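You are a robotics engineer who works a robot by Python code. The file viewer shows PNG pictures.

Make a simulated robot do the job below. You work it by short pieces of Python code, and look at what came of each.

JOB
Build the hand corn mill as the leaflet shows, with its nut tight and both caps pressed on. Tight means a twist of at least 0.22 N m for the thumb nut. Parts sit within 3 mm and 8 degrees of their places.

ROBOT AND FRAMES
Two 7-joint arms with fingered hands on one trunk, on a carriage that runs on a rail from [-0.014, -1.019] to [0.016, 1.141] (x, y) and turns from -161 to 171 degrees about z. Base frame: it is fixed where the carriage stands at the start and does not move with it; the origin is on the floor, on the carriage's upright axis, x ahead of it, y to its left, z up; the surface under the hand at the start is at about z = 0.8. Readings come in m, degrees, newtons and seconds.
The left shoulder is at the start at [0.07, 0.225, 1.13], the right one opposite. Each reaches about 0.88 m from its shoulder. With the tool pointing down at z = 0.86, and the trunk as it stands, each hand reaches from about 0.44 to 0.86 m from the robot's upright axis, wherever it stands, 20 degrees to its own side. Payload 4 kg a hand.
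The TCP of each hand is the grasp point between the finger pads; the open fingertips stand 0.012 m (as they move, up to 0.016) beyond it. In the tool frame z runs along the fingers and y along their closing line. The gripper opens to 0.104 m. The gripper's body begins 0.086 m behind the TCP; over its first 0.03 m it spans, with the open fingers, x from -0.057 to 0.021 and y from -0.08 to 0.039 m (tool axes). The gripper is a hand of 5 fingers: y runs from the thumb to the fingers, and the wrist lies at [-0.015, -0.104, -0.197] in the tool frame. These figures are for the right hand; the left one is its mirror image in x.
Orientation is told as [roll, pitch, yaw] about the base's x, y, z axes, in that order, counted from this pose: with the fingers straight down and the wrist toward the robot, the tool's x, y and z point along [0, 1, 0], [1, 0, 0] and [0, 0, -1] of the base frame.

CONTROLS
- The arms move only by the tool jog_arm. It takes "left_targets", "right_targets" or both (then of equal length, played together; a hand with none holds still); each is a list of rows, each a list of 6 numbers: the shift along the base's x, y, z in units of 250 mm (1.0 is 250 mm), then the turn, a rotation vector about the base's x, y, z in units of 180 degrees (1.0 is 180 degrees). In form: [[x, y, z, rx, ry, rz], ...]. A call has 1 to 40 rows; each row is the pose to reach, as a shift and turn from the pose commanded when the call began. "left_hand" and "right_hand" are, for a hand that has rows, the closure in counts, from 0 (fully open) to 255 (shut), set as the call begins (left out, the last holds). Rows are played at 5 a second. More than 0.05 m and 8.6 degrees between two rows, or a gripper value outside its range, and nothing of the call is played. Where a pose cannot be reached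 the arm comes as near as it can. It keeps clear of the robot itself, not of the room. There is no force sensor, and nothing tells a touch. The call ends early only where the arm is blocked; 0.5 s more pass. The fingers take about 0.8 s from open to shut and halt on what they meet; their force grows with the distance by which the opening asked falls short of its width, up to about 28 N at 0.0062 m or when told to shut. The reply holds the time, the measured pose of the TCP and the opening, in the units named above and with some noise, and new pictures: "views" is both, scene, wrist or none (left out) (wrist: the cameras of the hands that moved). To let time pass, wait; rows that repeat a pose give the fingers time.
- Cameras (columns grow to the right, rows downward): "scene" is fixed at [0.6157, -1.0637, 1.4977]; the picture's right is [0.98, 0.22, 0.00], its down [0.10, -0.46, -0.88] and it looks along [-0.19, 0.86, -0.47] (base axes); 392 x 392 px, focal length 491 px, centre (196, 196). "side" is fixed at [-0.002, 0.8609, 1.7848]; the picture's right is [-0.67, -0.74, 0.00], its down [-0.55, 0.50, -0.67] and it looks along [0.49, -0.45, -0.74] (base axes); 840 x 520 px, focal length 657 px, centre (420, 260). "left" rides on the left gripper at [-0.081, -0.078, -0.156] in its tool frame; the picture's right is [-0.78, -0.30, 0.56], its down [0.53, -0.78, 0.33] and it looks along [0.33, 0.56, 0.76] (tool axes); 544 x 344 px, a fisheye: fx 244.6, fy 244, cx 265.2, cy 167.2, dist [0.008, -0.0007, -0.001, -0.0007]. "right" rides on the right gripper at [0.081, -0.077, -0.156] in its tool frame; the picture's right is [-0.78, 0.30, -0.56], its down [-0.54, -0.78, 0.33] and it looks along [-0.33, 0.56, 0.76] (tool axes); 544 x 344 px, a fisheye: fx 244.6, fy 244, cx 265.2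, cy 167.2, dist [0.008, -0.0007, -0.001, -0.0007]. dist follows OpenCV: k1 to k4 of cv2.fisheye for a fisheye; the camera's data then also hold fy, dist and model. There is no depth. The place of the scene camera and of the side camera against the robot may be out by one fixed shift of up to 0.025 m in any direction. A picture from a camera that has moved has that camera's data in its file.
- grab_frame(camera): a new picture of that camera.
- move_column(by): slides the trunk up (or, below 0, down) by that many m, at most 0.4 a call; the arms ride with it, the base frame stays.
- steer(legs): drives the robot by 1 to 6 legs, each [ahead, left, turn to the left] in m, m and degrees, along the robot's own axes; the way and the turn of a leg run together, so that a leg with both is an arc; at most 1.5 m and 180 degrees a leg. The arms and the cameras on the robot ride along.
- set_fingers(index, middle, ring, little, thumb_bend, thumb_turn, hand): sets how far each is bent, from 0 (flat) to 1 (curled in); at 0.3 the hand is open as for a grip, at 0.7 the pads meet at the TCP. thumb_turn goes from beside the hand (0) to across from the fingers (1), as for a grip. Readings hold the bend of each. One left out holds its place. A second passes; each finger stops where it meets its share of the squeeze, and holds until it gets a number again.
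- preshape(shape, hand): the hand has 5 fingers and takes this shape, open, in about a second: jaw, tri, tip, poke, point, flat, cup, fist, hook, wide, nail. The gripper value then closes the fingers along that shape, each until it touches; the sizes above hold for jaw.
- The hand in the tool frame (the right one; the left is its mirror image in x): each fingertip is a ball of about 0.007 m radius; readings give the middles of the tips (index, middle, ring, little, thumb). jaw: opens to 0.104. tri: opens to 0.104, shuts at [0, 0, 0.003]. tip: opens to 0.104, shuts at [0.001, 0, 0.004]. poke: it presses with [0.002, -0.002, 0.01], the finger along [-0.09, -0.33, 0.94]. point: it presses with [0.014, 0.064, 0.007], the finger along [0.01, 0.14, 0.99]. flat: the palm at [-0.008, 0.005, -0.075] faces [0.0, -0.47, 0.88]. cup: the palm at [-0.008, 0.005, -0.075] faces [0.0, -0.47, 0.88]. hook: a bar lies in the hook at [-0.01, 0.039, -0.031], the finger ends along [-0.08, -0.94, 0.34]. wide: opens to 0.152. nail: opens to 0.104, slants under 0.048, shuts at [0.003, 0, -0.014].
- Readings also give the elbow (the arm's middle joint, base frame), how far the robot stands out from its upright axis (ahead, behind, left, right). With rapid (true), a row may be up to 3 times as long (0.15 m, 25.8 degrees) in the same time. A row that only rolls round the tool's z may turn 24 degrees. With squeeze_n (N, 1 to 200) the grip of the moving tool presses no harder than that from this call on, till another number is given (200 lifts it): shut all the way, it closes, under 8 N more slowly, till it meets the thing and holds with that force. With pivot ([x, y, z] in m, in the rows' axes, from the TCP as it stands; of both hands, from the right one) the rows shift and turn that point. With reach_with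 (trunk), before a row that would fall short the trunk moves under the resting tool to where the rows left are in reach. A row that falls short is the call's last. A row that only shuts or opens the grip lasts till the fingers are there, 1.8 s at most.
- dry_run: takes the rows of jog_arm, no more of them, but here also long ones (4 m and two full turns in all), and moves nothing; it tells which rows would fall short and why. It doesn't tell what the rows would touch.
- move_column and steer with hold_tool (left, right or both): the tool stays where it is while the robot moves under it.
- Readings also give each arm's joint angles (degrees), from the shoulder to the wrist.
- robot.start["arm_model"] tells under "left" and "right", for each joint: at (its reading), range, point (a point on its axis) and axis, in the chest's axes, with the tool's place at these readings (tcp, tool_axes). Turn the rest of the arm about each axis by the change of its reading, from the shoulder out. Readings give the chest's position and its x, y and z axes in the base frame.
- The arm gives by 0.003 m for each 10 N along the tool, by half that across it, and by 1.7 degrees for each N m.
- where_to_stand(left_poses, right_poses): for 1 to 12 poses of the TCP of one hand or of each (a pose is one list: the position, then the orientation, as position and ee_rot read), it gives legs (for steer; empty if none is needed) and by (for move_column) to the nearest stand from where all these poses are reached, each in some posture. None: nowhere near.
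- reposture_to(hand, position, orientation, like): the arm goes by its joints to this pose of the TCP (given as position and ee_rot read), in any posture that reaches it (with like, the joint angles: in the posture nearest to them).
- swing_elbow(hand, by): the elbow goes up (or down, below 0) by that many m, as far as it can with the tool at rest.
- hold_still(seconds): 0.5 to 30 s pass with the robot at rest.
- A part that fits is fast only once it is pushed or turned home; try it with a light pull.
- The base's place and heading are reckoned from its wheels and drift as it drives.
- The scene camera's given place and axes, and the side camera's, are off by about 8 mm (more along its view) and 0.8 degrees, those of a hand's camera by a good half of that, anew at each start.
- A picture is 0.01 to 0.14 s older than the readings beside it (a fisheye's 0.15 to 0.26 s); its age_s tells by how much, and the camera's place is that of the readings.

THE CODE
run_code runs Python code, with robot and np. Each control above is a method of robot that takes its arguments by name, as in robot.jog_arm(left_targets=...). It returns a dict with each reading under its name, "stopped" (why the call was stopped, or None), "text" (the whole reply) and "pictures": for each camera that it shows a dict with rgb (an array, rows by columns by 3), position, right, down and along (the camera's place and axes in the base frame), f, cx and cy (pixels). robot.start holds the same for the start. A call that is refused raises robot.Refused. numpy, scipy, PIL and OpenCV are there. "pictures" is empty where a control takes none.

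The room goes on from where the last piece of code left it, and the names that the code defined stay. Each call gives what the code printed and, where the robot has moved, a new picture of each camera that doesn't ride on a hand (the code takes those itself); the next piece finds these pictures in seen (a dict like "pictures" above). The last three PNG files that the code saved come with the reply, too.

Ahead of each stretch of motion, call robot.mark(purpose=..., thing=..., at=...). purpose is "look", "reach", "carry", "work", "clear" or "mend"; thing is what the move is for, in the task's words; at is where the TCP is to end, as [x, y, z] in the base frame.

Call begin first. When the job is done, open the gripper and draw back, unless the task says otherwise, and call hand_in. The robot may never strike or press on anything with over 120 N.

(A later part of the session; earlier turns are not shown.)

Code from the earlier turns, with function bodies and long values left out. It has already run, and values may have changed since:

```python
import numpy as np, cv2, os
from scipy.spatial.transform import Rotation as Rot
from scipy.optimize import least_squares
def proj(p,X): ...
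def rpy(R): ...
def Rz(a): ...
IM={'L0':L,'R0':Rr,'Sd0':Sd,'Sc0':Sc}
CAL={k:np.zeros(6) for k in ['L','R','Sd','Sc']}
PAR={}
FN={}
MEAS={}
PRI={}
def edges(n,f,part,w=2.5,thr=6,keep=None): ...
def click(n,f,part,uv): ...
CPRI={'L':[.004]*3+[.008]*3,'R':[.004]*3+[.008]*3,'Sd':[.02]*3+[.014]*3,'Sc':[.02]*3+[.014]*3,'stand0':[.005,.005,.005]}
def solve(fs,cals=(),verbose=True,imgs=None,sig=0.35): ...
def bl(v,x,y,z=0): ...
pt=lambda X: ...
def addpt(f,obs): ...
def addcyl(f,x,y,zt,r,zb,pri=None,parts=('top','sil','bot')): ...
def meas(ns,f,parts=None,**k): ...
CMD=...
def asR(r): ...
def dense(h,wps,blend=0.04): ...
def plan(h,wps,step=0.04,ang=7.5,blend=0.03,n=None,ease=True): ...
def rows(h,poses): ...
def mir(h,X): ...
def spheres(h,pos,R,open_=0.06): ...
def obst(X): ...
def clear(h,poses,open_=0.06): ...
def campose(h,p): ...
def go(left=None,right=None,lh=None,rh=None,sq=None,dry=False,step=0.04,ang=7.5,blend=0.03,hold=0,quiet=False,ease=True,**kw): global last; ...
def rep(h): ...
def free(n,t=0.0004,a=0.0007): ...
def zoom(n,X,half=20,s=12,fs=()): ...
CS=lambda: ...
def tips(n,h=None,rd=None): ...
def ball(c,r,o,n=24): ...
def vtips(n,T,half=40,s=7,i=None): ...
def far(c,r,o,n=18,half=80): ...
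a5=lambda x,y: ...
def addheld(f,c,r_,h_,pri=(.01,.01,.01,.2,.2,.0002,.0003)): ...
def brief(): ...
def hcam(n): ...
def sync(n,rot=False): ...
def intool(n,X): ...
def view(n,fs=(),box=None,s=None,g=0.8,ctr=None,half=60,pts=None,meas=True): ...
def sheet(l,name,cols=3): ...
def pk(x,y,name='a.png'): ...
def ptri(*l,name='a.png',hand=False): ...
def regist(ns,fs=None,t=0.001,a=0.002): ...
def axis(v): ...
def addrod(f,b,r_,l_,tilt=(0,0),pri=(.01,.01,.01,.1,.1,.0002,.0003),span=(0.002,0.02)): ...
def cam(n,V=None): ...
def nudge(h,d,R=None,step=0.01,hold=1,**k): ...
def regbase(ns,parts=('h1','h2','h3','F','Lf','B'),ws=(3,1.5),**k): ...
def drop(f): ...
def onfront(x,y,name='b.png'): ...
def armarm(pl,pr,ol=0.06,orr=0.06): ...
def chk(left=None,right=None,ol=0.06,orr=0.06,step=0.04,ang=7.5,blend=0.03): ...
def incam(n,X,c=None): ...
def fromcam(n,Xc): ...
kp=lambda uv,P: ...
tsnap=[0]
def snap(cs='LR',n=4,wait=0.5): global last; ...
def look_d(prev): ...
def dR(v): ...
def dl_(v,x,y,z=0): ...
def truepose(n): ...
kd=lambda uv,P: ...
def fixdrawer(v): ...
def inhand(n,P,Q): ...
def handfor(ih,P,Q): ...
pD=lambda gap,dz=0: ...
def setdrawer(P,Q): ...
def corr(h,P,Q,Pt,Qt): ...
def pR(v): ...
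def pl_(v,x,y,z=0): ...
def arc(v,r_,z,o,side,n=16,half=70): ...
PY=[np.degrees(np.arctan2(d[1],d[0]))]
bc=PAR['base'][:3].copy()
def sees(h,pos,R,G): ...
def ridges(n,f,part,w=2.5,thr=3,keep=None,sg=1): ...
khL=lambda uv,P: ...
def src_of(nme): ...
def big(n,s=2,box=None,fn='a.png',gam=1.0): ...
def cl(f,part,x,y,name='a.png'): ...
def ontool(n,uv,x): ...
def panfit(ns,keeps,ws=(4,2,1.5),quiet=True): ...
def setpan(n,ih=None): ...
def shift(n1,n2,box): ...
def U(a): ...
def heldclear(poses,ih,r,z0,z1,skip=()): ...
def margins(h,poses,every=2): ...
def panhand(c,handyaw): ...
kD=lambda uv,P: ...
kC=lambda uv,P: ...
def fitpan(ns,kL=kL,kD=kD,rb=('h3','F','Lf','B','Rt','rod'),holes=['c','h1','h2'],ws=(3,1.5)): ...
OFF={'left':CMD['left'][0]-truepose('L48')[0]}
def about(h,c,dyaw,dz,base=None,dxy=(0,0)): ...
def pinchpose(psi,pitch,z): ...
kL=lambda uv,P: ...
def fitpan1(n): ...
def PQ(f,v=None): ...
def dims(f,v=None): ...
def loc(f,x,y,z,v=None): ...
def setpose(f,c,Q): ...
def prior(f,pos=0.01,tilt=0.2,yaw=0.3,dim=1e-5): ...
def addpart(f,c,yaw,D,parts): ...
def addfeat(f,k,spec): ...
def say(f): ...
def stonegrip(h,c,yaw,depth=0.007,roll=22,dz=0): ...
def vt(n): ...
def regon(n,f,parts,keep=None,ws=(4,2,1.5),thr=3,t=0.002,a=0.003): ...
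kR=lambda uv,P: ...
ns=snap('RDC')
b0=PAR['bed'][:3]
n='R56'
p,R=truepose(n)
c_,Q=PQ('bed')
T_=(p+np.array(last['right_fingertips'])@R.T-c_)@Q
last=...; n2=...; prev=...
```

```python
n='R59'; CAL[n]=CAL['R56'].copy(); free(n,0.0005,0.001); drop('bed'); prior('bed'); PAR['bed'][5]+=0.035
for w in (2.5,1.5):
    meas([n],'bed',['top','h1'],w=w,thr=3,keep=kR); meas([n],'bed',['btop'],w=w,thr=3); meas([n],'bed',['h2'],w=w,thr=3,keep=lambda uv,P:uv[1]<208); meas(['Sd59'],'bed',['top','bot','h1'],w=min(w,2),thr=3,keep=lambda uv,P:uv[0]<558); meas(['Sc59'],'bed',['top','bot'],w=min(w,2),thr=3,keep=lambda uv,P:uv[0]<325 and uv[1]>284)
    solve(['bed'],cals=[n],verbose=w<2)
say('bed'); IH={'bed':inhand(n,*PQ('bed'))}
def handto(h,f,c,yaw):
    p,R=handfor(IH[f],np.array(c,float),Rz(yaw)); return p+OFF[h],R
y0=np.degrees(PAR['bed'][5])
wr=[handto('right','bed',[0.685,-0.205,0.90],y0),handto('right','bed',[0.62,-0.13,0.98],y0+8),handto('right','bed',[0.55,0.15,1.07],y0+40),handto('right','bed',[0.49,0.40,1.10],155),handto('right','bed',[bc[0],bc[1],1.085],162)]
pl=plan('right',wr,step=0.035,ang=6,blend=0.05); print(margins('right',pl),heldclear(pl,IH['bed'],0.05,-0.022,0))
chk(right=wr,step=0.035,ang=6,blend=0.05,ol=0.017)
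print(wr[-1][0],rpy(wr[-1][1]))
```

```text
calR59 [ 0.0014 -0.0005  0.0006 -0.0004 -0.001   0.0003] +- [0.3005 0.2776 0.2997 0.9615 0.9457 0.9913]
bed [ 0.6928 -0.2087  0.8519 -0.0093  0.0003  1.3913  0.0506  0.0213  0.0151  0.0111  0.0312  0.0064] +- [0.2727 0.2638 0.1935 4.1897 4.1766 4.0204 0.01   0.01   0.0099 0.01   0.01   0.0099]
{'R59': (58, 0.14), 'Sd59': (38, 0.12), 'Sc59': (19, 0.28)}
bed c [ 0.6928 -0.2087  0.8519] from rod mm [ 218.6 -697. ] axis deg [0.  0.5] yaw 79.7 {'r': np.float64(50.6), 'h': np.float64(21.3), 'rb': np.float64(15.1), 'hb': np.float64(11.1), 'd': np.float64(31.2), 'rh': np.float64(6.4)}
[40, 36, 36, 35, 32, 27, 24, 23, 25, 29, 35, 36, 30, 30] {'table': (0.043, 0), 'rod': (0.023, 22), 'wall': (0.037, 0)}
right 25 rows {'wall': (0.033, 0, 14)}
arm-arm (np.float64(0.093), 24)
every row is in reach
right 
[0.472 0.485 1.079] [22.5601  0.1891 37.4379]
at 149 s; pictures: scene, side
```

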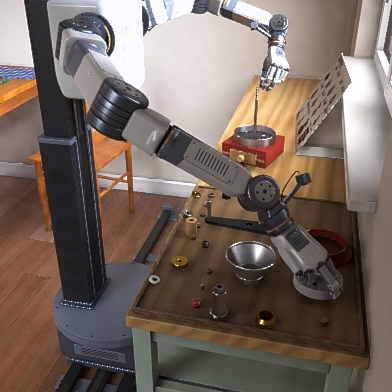

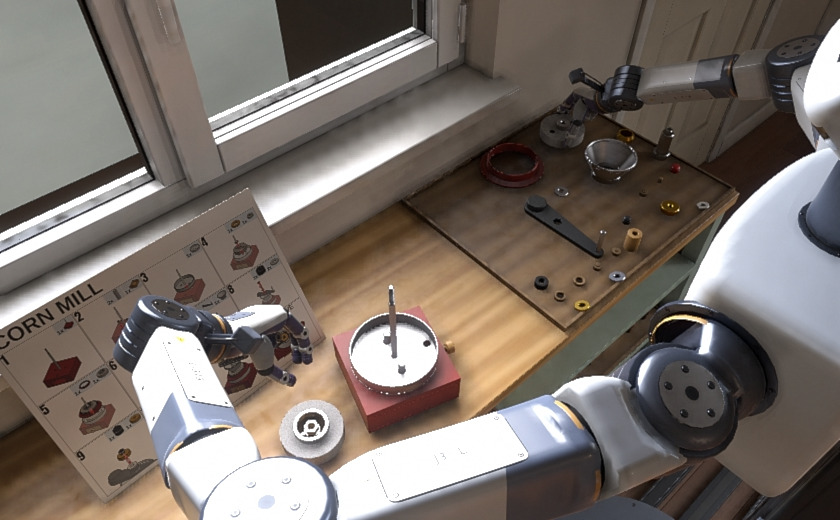

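```python
robot.mark(purpose='carry',thing='bed stone',at=[float(x) for x in wr[-1][0]])
go(right=wr,step=0.035,ang=6,blend=0.05)
ns=snap('LRDC',wait=0.8); print(last['right_fingertips'])
def follow(f,n):
    p,R=truepose(n); setpose(f,p+R@IH[f][0],R@IH[f][1]); drop(f)
CAL[ns[1]]=np.r_[CMD['right'][0]-OFF['right']-truepose(ns[1])[0],0,0,0]
follow('bed',ns[1]); b0=PAR['bed'][:3]
sheet([view(ns[1],['bed','base'],ctr=b0,half=120,s=3),view(ns[2],['bed','base'],ctr=b0,half=52,s=8),view(ns[3],['bed','base'],ctr=b0,half=32,s=13),view(ns[0],['bed','base'],box=(200,0,400,200),s=4)],'a.png',2)
```

```text
t 155.2 right pos [0.4711, 0.4851, 1.0775] err mm [-0.9  0.1 -1.5] rot [22.8, -0.1, 37.8] open 0.0942 q [95.7, 7.9, -93.9, 96.1, -105.6, 48.0, -113.4]
L60 tcp from cam [0.4777 0.6556 0.9987] [-22.22  -0.35 -60.34] minus cmd mm [ 1.3 -1.9 -1.3]
R60 tcp from cam [0.4723 0.4852 1.0787] [22.79 -0.08 37.77] minus cmd mm [ 0.3  0.2 -0.3]
[[0.0068, 0.0543, 0.0031], [-0.0097, 0.0521, 0.0049], [-0.0253, -0.0052, -0.066], [-0.0381, -0.0046, -0.071], [0.0001, -0.0564, 0.0013]]
at 156 s; pictures: scene, side, a.png
```

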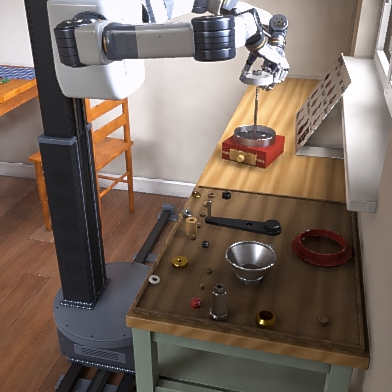

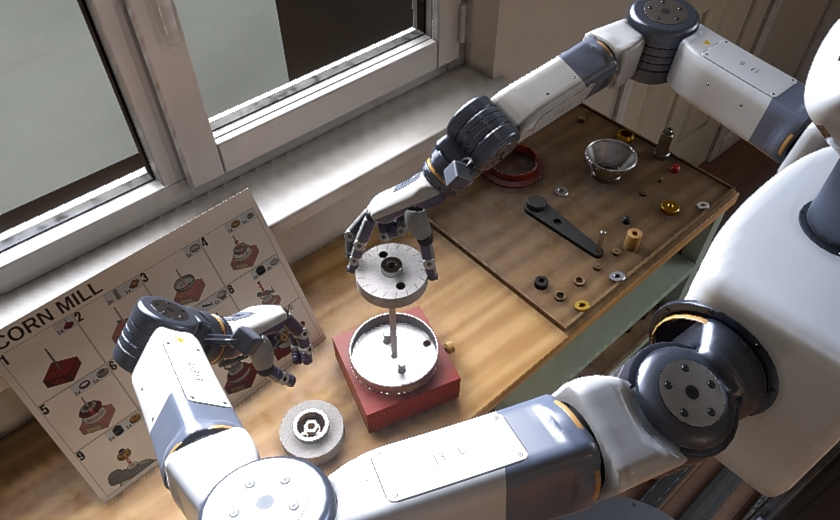

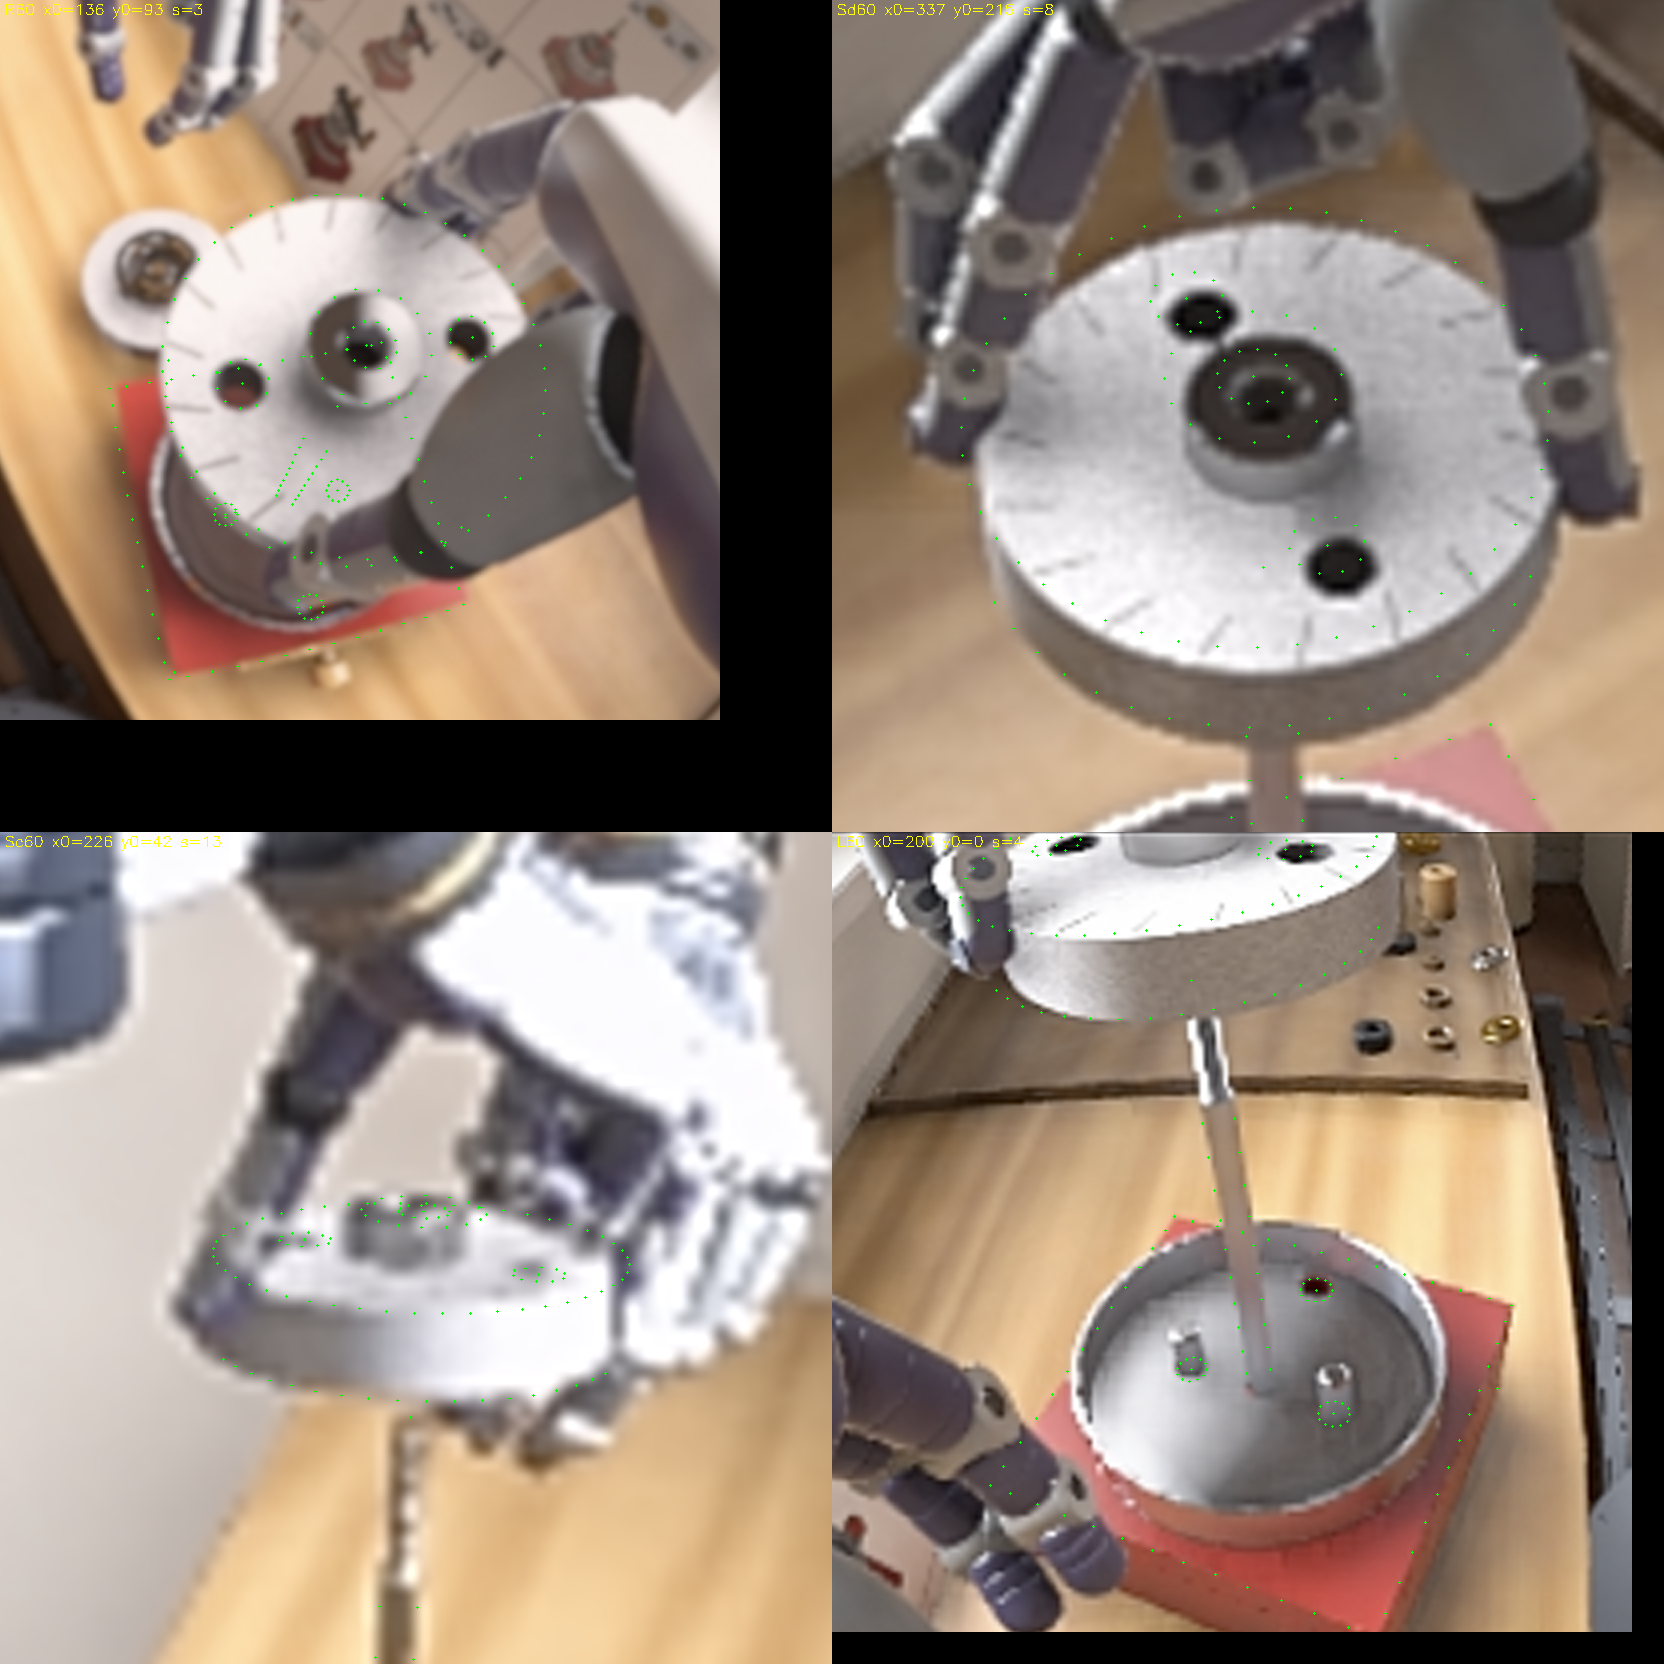

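```python
import io,contextlib
def quiet(fn,*a,**k):
    with contextlib.redirect_stdout(io.StringIO()): return fn(*a,**k)
drop('pan'); PAR['pan'][:6]=[bc[0],bc[1],0.8678,0,0,np.radians(-18-PY[0])]
def regmill(n,bparts=(),keepb=None,pan=True,keepp=None,rodkeep=None,t=0.002,a=0.003,ws=(4,2,1.5)):
    for w in ws:
        if bparts: meas([n],'base',bparts,w=w,keep=keepb)
        if rodkeep is not None: meas([n],'base',['rod'],w=min(w,2.5),keep=rodkeep)
        if pan: ridges(n,'pan','rim',w=w,keep=keepp)
        quiet(regist,[n],['base','pan'],t,a)
    print('reg',n,np.round(CAL[n]*1000,1),'cmd-true',np.round((IM[n]['cmd'][0]-truepose(n)[0])*1000,1))
regmill('L60',('Lf','B','F'),keepb=lambda uv,P:uv[0]>345 or uv[1]>182 and uv[0]>285,rodkeep=lambda uv,P:P[2]>0.93)
regmill('R60',('Lf','F'),keepb=lambda uv,P:uv[1]>222 and uv[0]<290,keepp=lambda uv,P:uv[1]>240 and uv[0]<235)
prior('bed'); cl('bed','h1c',1342,565); cl('bed','h2c',1203,315); cl('bed','cc',1268,398); cl('bed','h1c',240,385); cl('bed','h2c',467,340); cl('bed','h1c',1304,852); cl('bed','h2c',1073,843)
quiet(solve,['bed'])
kR=lambda uv,P: not(uv[1]>195 and uv[0]>222+max(0,(270-uv[1]))*0.95) and not(uv[0]>262 and uv[0]<298 and uv[1]<175)
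def fitbed(ns,ws=(2.5,1.5),kD=lambda uv,P:358<uv[0]<424,kLf=lambda uv,P:uv[0]>250,cals=()):
    for w in ws:
        for n in ns:
            if n[0]=='R': meas([n],'bed',['top','h1'],w=w,thr=4,keep=kR); meas([n],'bed',['btop'],w=w,thr=4); meas([n],'bed',['h2'],w=w,thr=4,keep=lambda uv,P:uv[1]<208)
            if n[:2]=='Sd': meas([n],'bed',['top','bot','h1','h2','btop'],w=min(w,2),thr=4,keep=kD)
            if n[0]=='L': meas([n],'bed',['top','bot'],w=w,thr=5,keep=lambda uv,P:kLf(uv,P) and (P-cam(n)['position'])[:2]@(P-PAR['bed'][:3])[:2]<0)
        solve(['bed'],cals=cals,verbose=w==ws[-1])
    say('bed'); print('bottom centre from rod mm',np.round((loc('bed',0,0,-0.0215)-np.r_[bc[:2],1.045])*1000,1))
fitbed(['L60','R60','Sd60'])
b0=PAR['bed'][:3]
sheet([view(ns[1],['bed','base','pan'],ctr=b0,half=120,s=3),view(ns[2],['bed','base'],ctr=b0,half=52,s=8),view(ns[3],['bed','base'],ctr=b0,half=32,s=13),view(ns[0],['bed','base','pan'],box=(200,0,400,200),s=4)],'a.png',2)
```

```text
reg L60 [ 2.2 -0.6 -0.6  0.6  5.1 -1.7] cmd-true [-2.6  2.5  2.2]
reg R60 [-2.4  1.2  0.8 -0.2 -0.2  0.5] cmd-true [ 2.1 -1.4 -0.5]
bed [ 0.4697  0.4885  1.0839 -0.008   0.0021  2.8293  0.0506  0.0213  0.0151  0.0111  0.0312  0.0064] +- [0.0724 0.0591 0.1058 2.9095 2.5832 3.0928 0.0099 0.01   0.01   0.01   0.01   0.0099]
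{'Sd60': (92, 0.21), 'R60': (57, 0.36), 'L60': (34, 0.29)}
bed c [0.4697 0.4885 1.0839] from rod mm [-4.5  0.1] axis deg [0.1 0.5] yaw 162.1 {'r': np.float64(50.6), 'h': np.float64(21.3), 'rb': np.float64(15.1), 'hb': np.float64(11.1), 'd': np.float64(31.2), 'rh': np.float64(6.4)}
bottom centre from rod mm [-4.5 -0.  17.4]
at 156 s; pictures: a.png
```

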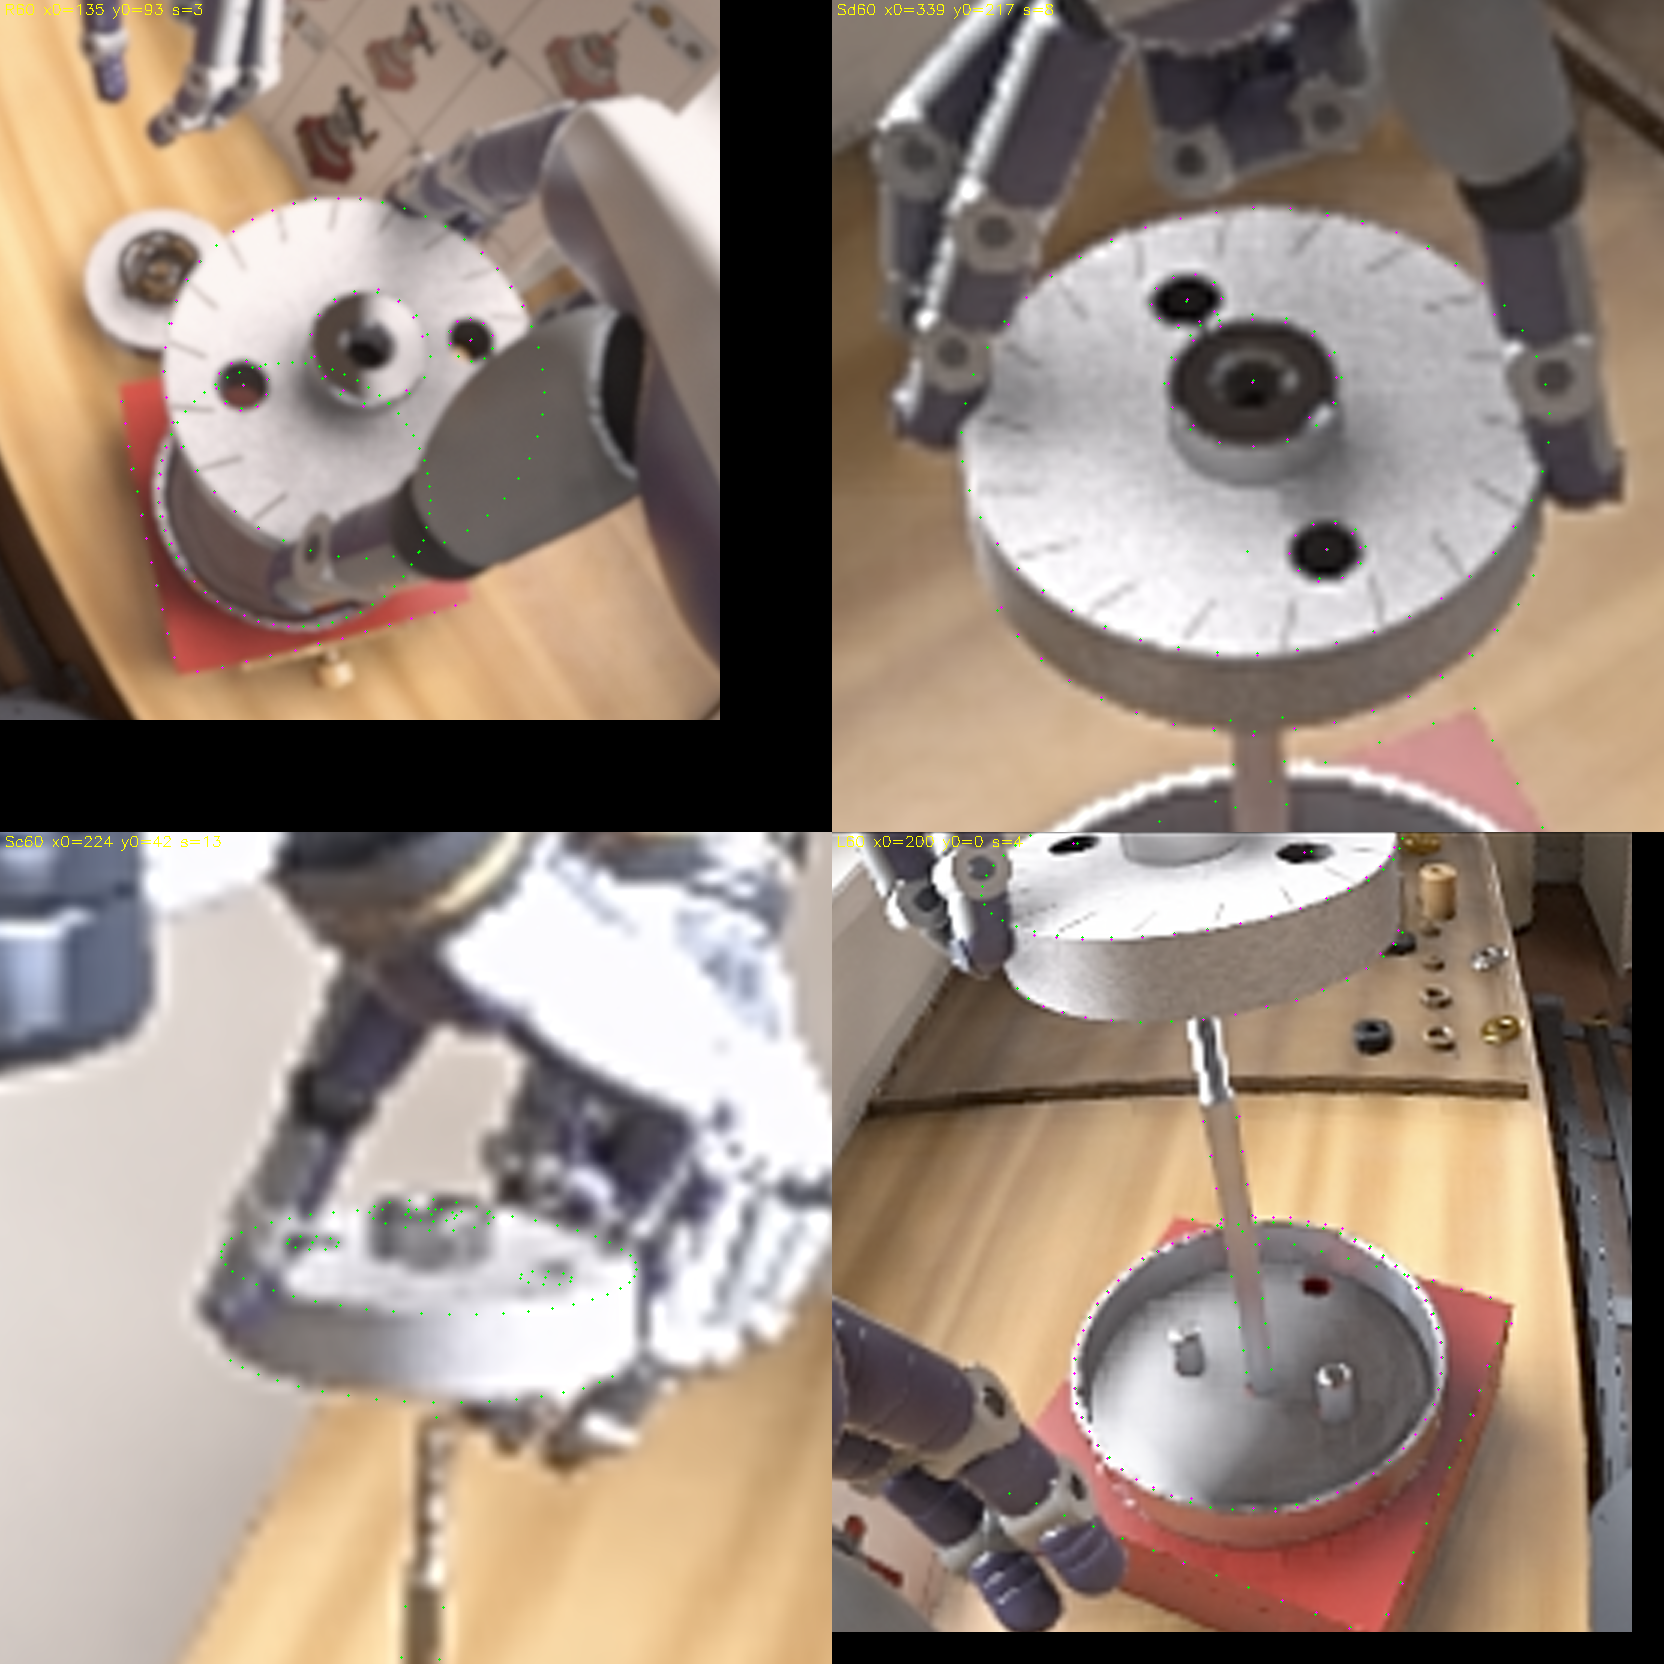

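```python
def solve2(fs,cals=(),fixed=(),imgs=None,sig=0.35,verbose=True):
    keys=[('cal'+c,CAL[c]) for c in cals]+[(f,PAR[f]) for f in fs]; x0=np.concatenate([v for k,v in keys])
    ms=[k for k in MEAS if (k[1] in fs or (k[1] in fixed and k[0] in cals)) and (imgs is None or k[0] in imgs)]
    def un(x):
        V={};i=0
        for k,v in keys: V[k]=x[i:i+len(v)]; i+=len(v)
        return V
    def rs(V):
        C={n:cam(n,V) for n in set(k[0] for k in ms)}; out=[]
        for k in ms:
            i,m,nn=MEAS[k]; P,_=FN[k[1]][k[2]](V.get(k[1],PAR[k[1]]),C[k[0]]['position']); out.append(((proj(C[k[0]],P[i])-m)*nn).sum(1))
        return out
    def f(x):
        V=un(x); e=np.concatenate(rs(V))/sig; e=np.sign(e)*np.sqrt(2*np.log1p(e*e/2))
        pr=[V['cal'+c]/np.array(CPRI[c]) for c in cals]+[(V[k]-PRI[k][0])/PRI[k][1] for k in fs if k in PRI]
        return np.concatenate([e]+pr)
    s=least_squares(f,x0,x_scale='jac',max_nfev=30); V=un(s.x)
    try: sd_=un(np.sqrt(np.diag(np.linalg.inv(s.jac.T@s.jac))))
    except Exception: sd_=un(s.x*0)
    for c in cals: CAL[c]=V['cal'+c].copy()
    for k in fs: PAR[k]=V[k].copy()
    if verbose:
        for k,_ in keys: print(k,np.round(V[k][:6]*1000,1),'+-',np.round(sd_[k][:6]*1000,1))
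        E={}
        for k,e in zip(ms,rs(V)): E.setdefault((k[0],k[1]),[]).append(e)
        print({k:(len(np.concatenate(v)),round(float(np.median(np.abs(np.concatenate(v)))),2)) for k,v in E.items()})
addfeat('bed','bsil',('sil','0,0,0.003,hb-0.002,rb',3))
meas(['Sc60'],'bed',['bsil'],w=1.5); meas(['Sc60'],'bed',['bot'],w=1.5,keep=lambda uv,P:uv[0]<256)
meas(['L60'],'bed',['bsil'],w=2)
solve2(['bed'],['R60','L60'],['base','pan']); say('bed')
for im in (['Sd60','Sc60'],['Sd60','L60'],['R60','Sd60'],['R60','L60']):
    sv_=PAR['bed'].copy(),CAL['R60'].copy(),CAL['L60'].copy()
    solve2(['bed'],[n for n in im if n[0] in 'LR'],['base','pan'],imgs=im,verbose=False); print(im); say('bed')
    PAR['bed'],CAL['R60'],CAL['L60']=sv_
sheet([view('R60',['bed'],ctr=b0,half=90,s=5),view('L60',['bed','base'],box=(235,0,355,100),s=8),view('Sc60',['bed','base'],ctr=b0-[0,0,0.03],half=28,s=16)],'a.png',2)
```

```text
calR60 [-1.3  2.1  0.2 -2.4  2.7 -0.5] +- [0.4 0.4 0.3 1.1 1.1 2. ]
calL60 [ 1.  -0.6 -1.1  0.1  1.1 -1.3] +- [0.6 0.5 0.4 1.4 0.9 2.4]
bed [ 469.9  488.6 1083.7  -11.4    0.4 2827.3] +- [0.2 0.2 0.3 3.2 2.8 3.1]
{('L60', 'base'): (23, 0.36), ('L60', 'pan'): (57, 0.27), ('R60', 'base'): (23, 0.18), ('R60', 'pan'): (18, 0.31), ('Sd60', 'bed'): (92, 0.19), ('R60', 'bed'): (57, 0.24), ('L60', 'bed'): (34, 0.19), ('Sc60', 'bed'): (15, 0.19)}
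bed c [0.4699 0.4886 1.0837] from rod mm [-4.3  0.3] axis deg [0.  0.7] yaw 162.0 {'r': np.float64(50.6), 'h': np.float64(21.3), 'rb': np.float64(15.1), 'hb': np.float64(11.1), 'd': np.float64(31.2), 'rh': np.float64(6.4)}
['Sd60', 'Sc60']
bed c [0.4695 0.4889 1.0843] from rod mm [-4.7  0.6] axis deg [0.2 0.6] yaw 161.6 {'r': np.float64(50.6), 'h': np.float64(21.3), 'rb': np.float64(15.1), 'hb': np.float64(11.1), 'd': np.float64(31.2), 'rh': np.float64(6.4)}
['Sd60', 'L60']
bed c [0.4707 0.4879 1.0824] from rod mm [-3.5 -0.4] axis deg [-0.   0.7] yaw 161.7 {'r': np.float64(50.6), 'h': np.float64(21.3), 'rb': np.float64(15.1), 'hb': np.float64(11.1), 'd': np.float64(31.2), 'rh': np.float64(6.4)}
['R60', 'Sd60']
bed c [0.4701 0.4884 1.0833] from rod mm [-4.1  0.1] axis deg [-0.3  0.2] yaw 162.0 {'r': np.float64(50.6), 'h': np.float64(21.3), 'rb': np.float64(15.1), 'hb': np.float64(11.1), 'd': np.float64(31.2), 'rh': np.float64(6.4)}
['R60', 'L60']
bed c [0.4705 0.4883 1.0838] from rod mm [-3.7 -0.1] axis deg [0.  0.5] yaw 162.1 {'r': np.float64(50.6), 'h': np.float64(21.3), 'rb': np.float64(15.1), 'hb': np.float64(11.1), 'd': np.float64(31.2), 'rh': np.float64(6.4)}
at 156 s; pictures: a.png
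```

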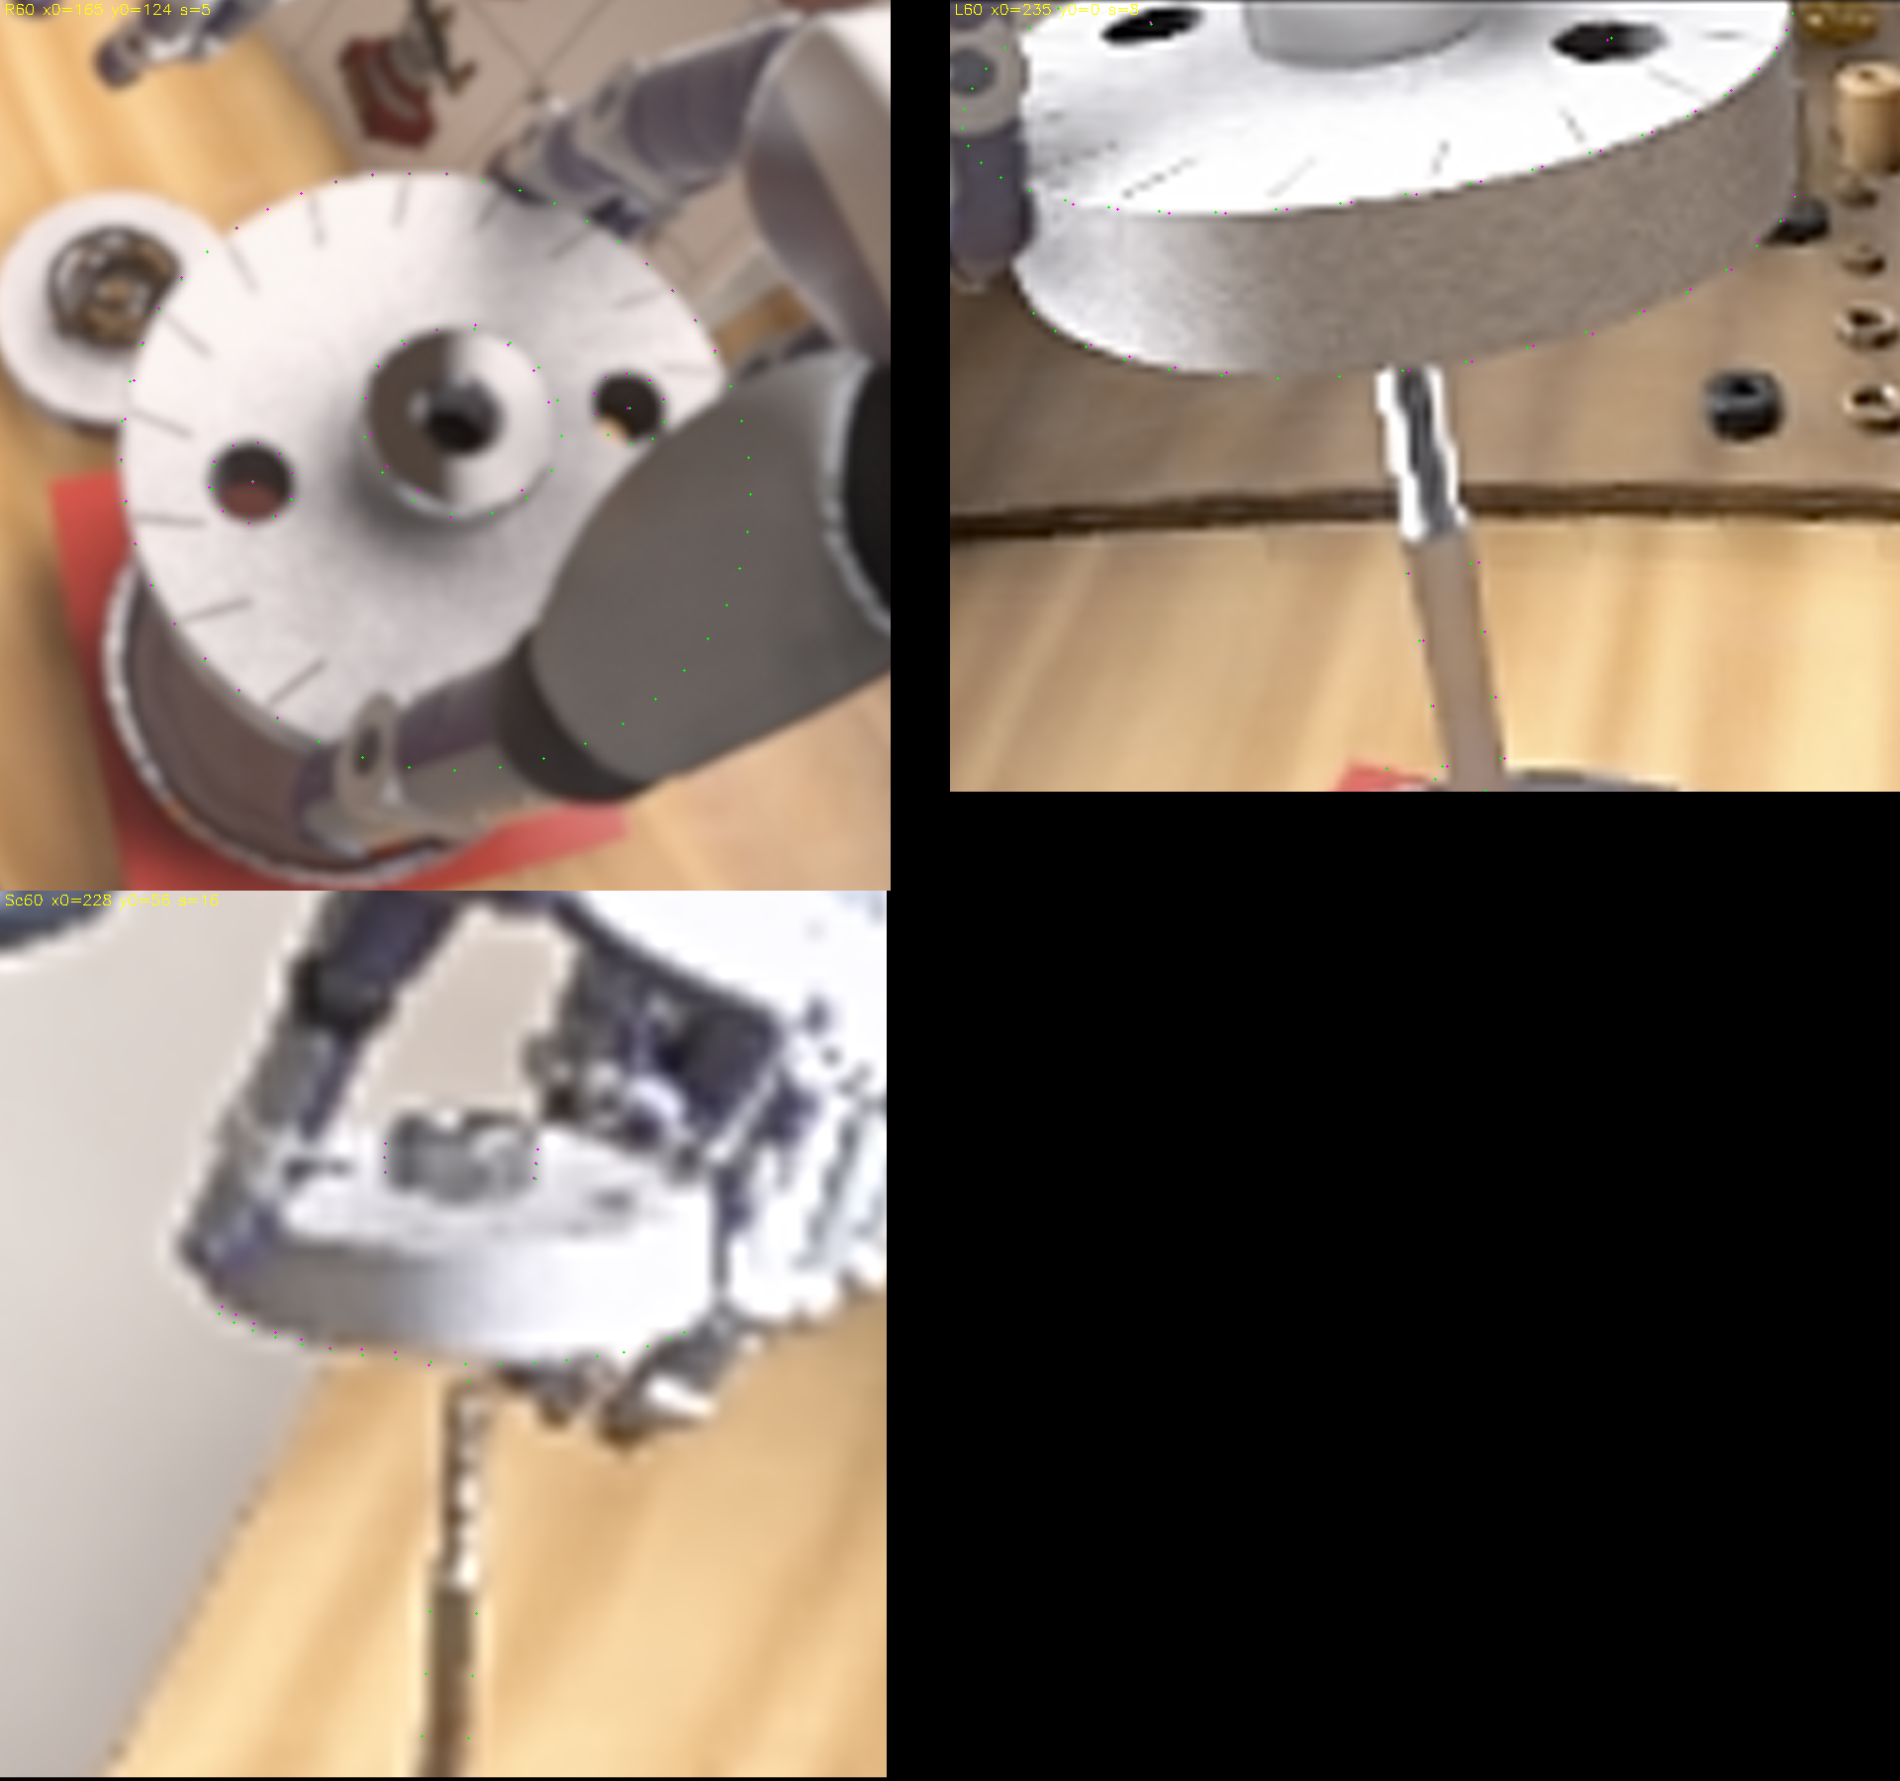

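```python
def moveheld(h,f,c,yaw=None,level=1.0,ref=(0,0,0)):
    c0,Q0=PQ(f); P0=c0+Q0@np.array(ref); v=PAR[f]
    Qt=Rot.from_rotvec([v[3]*(1-level),v[4]*(1-level),0]).as_matrix()@Rz(np.degrees(v[5]) if yaw is None else yaw)
    dR_=Qt@Q0.T; p,R=CMD[h]; off=OFF[h]
    return (np.array(c)+off+dR_@(p-off-P0),dR_@R),(np.array(c)-Qt@np.array(ref),Qt)
OFF['right']=CMD['right'][0]-truepose('R60')[0]
PAR['bed'][:5]=[0.4701,0.4885,1.0836,-0.009,0]
w_,pq=moveheld('right','bed',[bc[0],bc[1],1.048],162,ref=(0,0,-0.0215))
go(right=[w_],step=0.007,hold=0); setpose('bed',*pq); drop('bed'); prior('bed')
ns=snap('LRDC'); CAL[ns[0]]=CAL['L60']+np.r_[np.array(IM['L60']['position'])-IM[ns[0]]['position'],0,0,0]; free(ns[0],0.002,0.003)
CAL[ns[1]]=np.r_[CMD['right'][0]-OFF['right']-truepose(ns[1])[0],0,0,0]; free(ns[1],0.002,0.003)
def regL(n): regmill(n,('Lf','B','F'),keepb=lambda uv,P:uv[0]>345 or uv[1]>182 and uv[0]>285,rodkeep=lambda uv,P:P[2]>0.93,ws=(2.5,1.5))
regL(ns[0]); regmill(ns[1],('Lf','F'),keepb=lambda uv,P:uv[1]>222 and uv[0]<290,keepp=lambda uv,P:uv[1]>245 and uv[0]<235,ws=(2.5,1.5))
quiet(fitbed,ns[:3]); solve2(['bed'],ns[:2],['base','pan']); say('bed'); print('bottom centre from rod mm',np.round((loc('bed',0,0,-0.0215)-np.r_[bc[:2],1.045])*1000,1))
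b0=PAR['bed'][:3]
sheet([view(ns[2],['bed','base'],ctr=b0,half=52,s=8),view(ns[0],['bed','base'],box=(235,0,355,100),s=8)],'a.png',2)
```

```text
t 157.0 right pos [0.477, 0.4866, 1.0652] err mm [0.9 1.8 0.3] rot [23.1, -0.1, 37.9] open 0.0942 q [94.1, 7.9, -94.7, 95.2, -106.8, 46.6, -113.9]
L61 tcp from cam [0.4777 0.6556 0.9986] [-22.22  -0.35 -60.34] minus cmd mm [ 1.3 -1.9 -1.4]
R61 tcp from cam [0.4758 0.4868 1.0652] [23.09 -0.25 37.77] minus cmd mm [-0.3  1.9  0.3]
reg L61 [ 2.  -0.8 -0.7  0.6  4.4 -1.2] cmd-true [-2.5  2.6  2.4]
reg R61 [-1.4  0.9  1.1 -0.7 -0.7 -0.1] cmd-true [ 1.6 -2.8 -1.4]
calL61 [ 1.3 -0.6 -1.1 -0.   1.9 -0.9] +- [0.6 0.5 0.4 1.5 1.  2.3]
calR61 [ 0.8  0.4 -0.   0.5  5.3 -0.8] +- [0.5 0.5 0.4 1.3 1.3 1.9]
bed [ 475.2  489.1 1069.4    3.    -3.9 2826.6] +- [0.2 0.2 0.4 3.5 3.1 3.4]
{('L61', 'base'): (27, 0.31), ('L61', 'pan'): (59, 0.28), ('R61', 'base'): (21, 0.13), ('R61', 'pan'): (18, 0.38), ('L61', 'bed'): (30, 0.15), ('R61', 'bed'): (51, 0.18), ('Sd61', 'bed'): (88, 0.19)}
bed c [0.4752 0.4891 1.0694] from rod mm [1.  0.7] axis deg [-0.2 -0.2] yaw 162.0 {'r': np.float64(50.6), 'h': np.float64(21.3), 'rb': np.float64(15.1), 'hb': np.float64(11.1), 'd': np.float64(31.2), 'rh': np.float64(6.4)}
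bottom centre from rod mm [1.1 0.8 2.9]
at 157 s; pictures: scene, side, a.png
```

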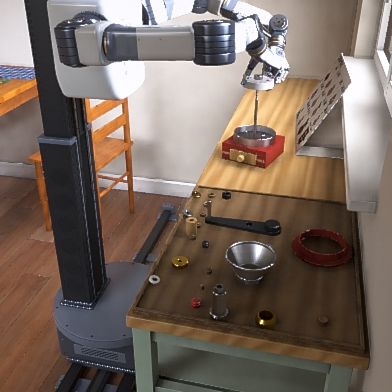

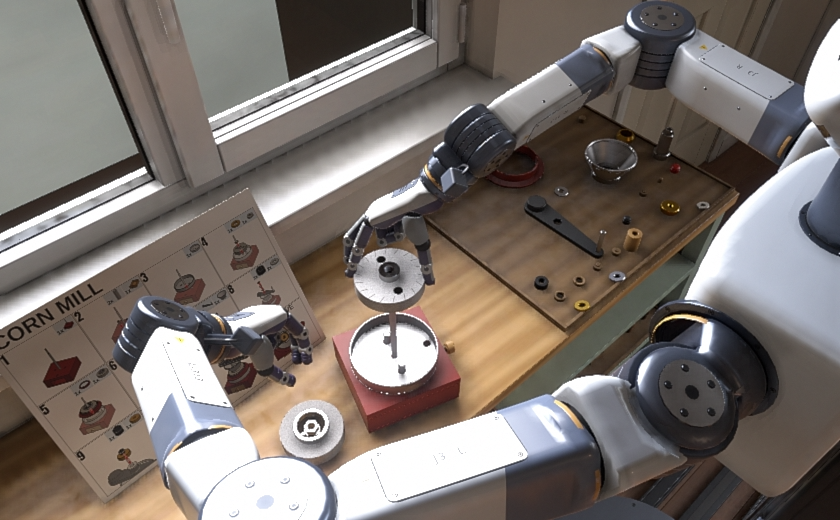

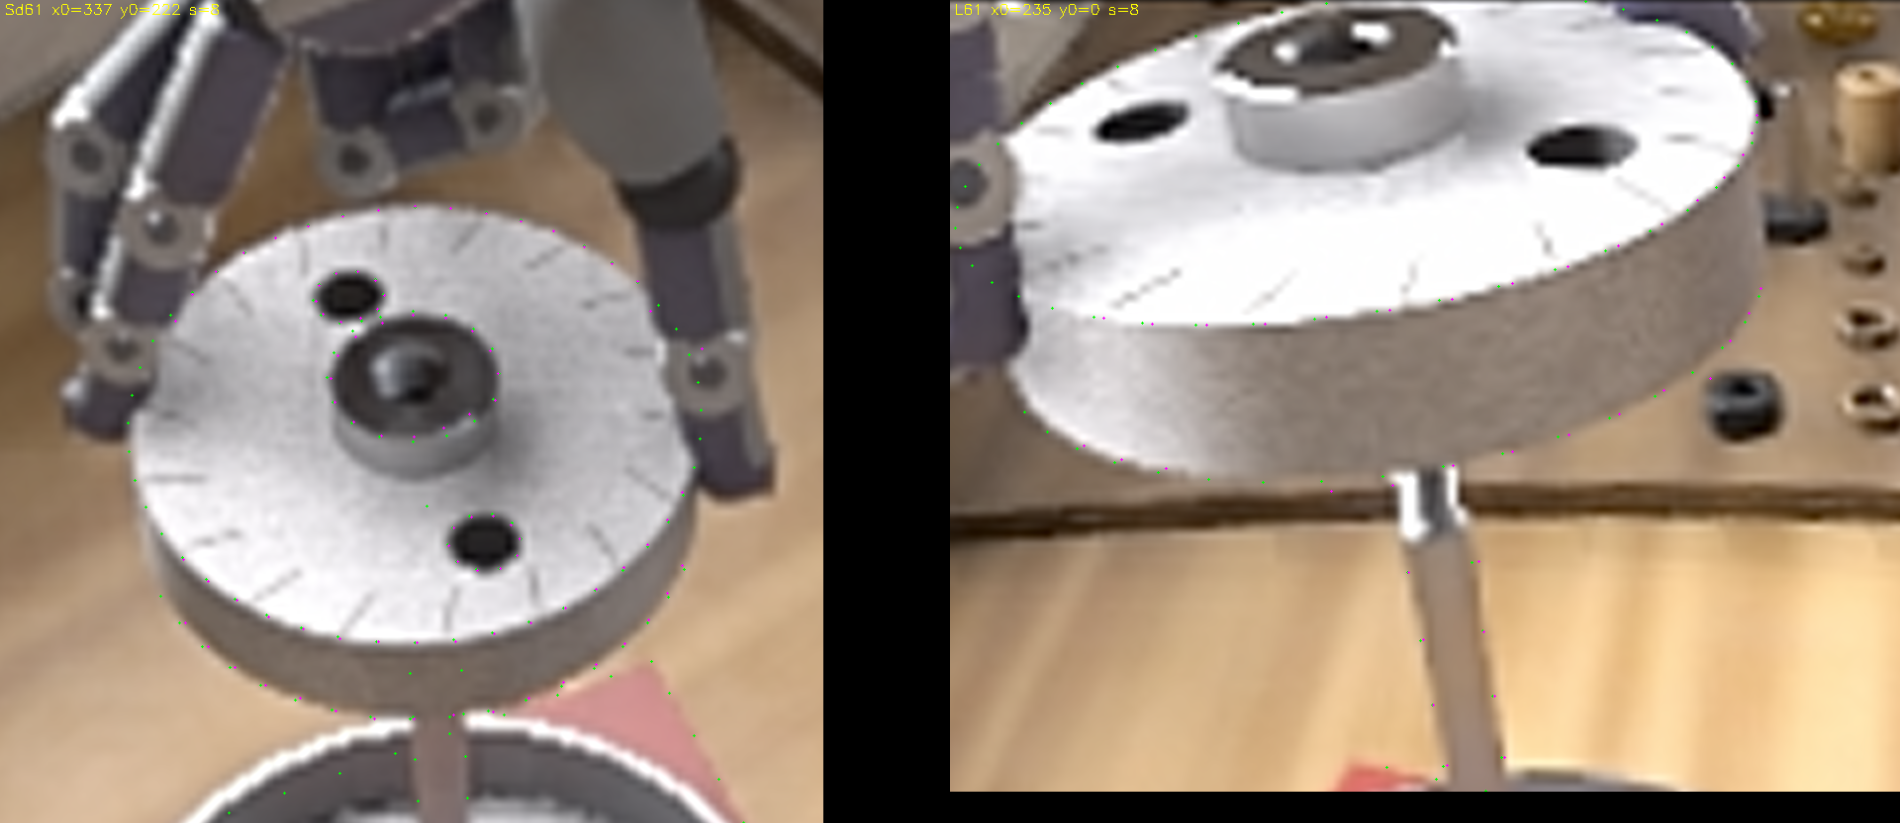

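```python
def zerr(h): return last[h+'_position'][2]-CMD[h][0][2]
def down(h,chunks,dxy=(0,0),lim=0.003,f=None):
    first=True
    for dz,step in chunks:
        p=CMD[h][0]; w=[(p+[dxy[0],dxy[1],-0.001],None),(p+[dxy[0],dxy[1],-dz],None)] if first and any(dxy) else [(p+[0,0,-dz],None)]
        first=False; r=go(**{h:w},step=step,blend=0)
        if f: PAR[f][:3]+=CMD[h][0]-p
        if r['stopped'] or zerr(h)>lim: print('resistance',zerr(h)); return False
    return True
ok=down('right',[(0.014,0.004),(0.04,0.008)],dxy=(-0.0008,-0.0006),f='bed')
ns=snap('LRDC'); drop('bed'); prior('bed')
def regpair(ns):
    CAL[ns[0]]=CAL['L61']+np.r_[np.array(IM['L61']['position'])-IM[ns[0]]['position'],0,0,0]; free(ns[0],0.002,0.003)
    CAL[ns[1]]=np.r_[CMD['right'][0]-OFF['right']-truepose(ns[1])[0],0,0,0]; free(ns[1],0.002,0.003)
regpair(ns); quiet(fitbed,[ns[0],ns[2]]); say('bed'); b0=PAR['bed'][:3]; print(last['right_fingertips'])
sheet([view(ns[2],['bed','base'],ctr=b0,half=52,s=8),view(ns[0],['bed','base'],box=(235,0,355,120),s=7)],'a.png',2)
```

```text
t 158.9 right pos [0.4746, 0.4845, 1.0517] err mm [-0.7  0.3  0.8] rot [23.1, -0.1, 37.9] open 0.0938 q [92.9, 8.0, -95.7, 95.7, -108.8, 45.8, -112.9]
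t 160.7 right pos [0.475, 0.4853, 1.0094] err mm [-0.3  1.1 -1.5] rot [23.1, -0.1, 37.9] open 0.0936 q [89.0, 7.6, -98.3, 94.8, -113.8, 43.2, -111.5]
L62 tcp from cam [0.4777 0.6556 0.9987] [-22.22  -0.35 -60.34] minus cmd mm [ 1.3 -1.9 -1.3]
R62 tcp from cam [0.4738 0.4845 1.0105] [23.11 -0.09 37.75] minus cmd mm [-1.5  0.3 -0.4]
bed c [0.4738 0.488  1.0153] from rod mm [-0.4 -0.4] axis deg [-0.5  0.5] yaw 162.1 {'r': np.float64(50.6), 'h': np.float64(21.3), 'rb': np.float64(15.1), 'hb': np.float64(11.1), 'd': np.float64(31.2), 'rh': np.float64(6.4)}
[[0.0074, 0.0535, 0.0039], [-0.009, 0.0518, 0.0033], [-0.0253, -0.0052, -0.066], [-0.0381, -0.0046, -0.071], [-0.0004, -0.0558, 0.0025]]
at 161 s; pictures: scene, side, a.png
```

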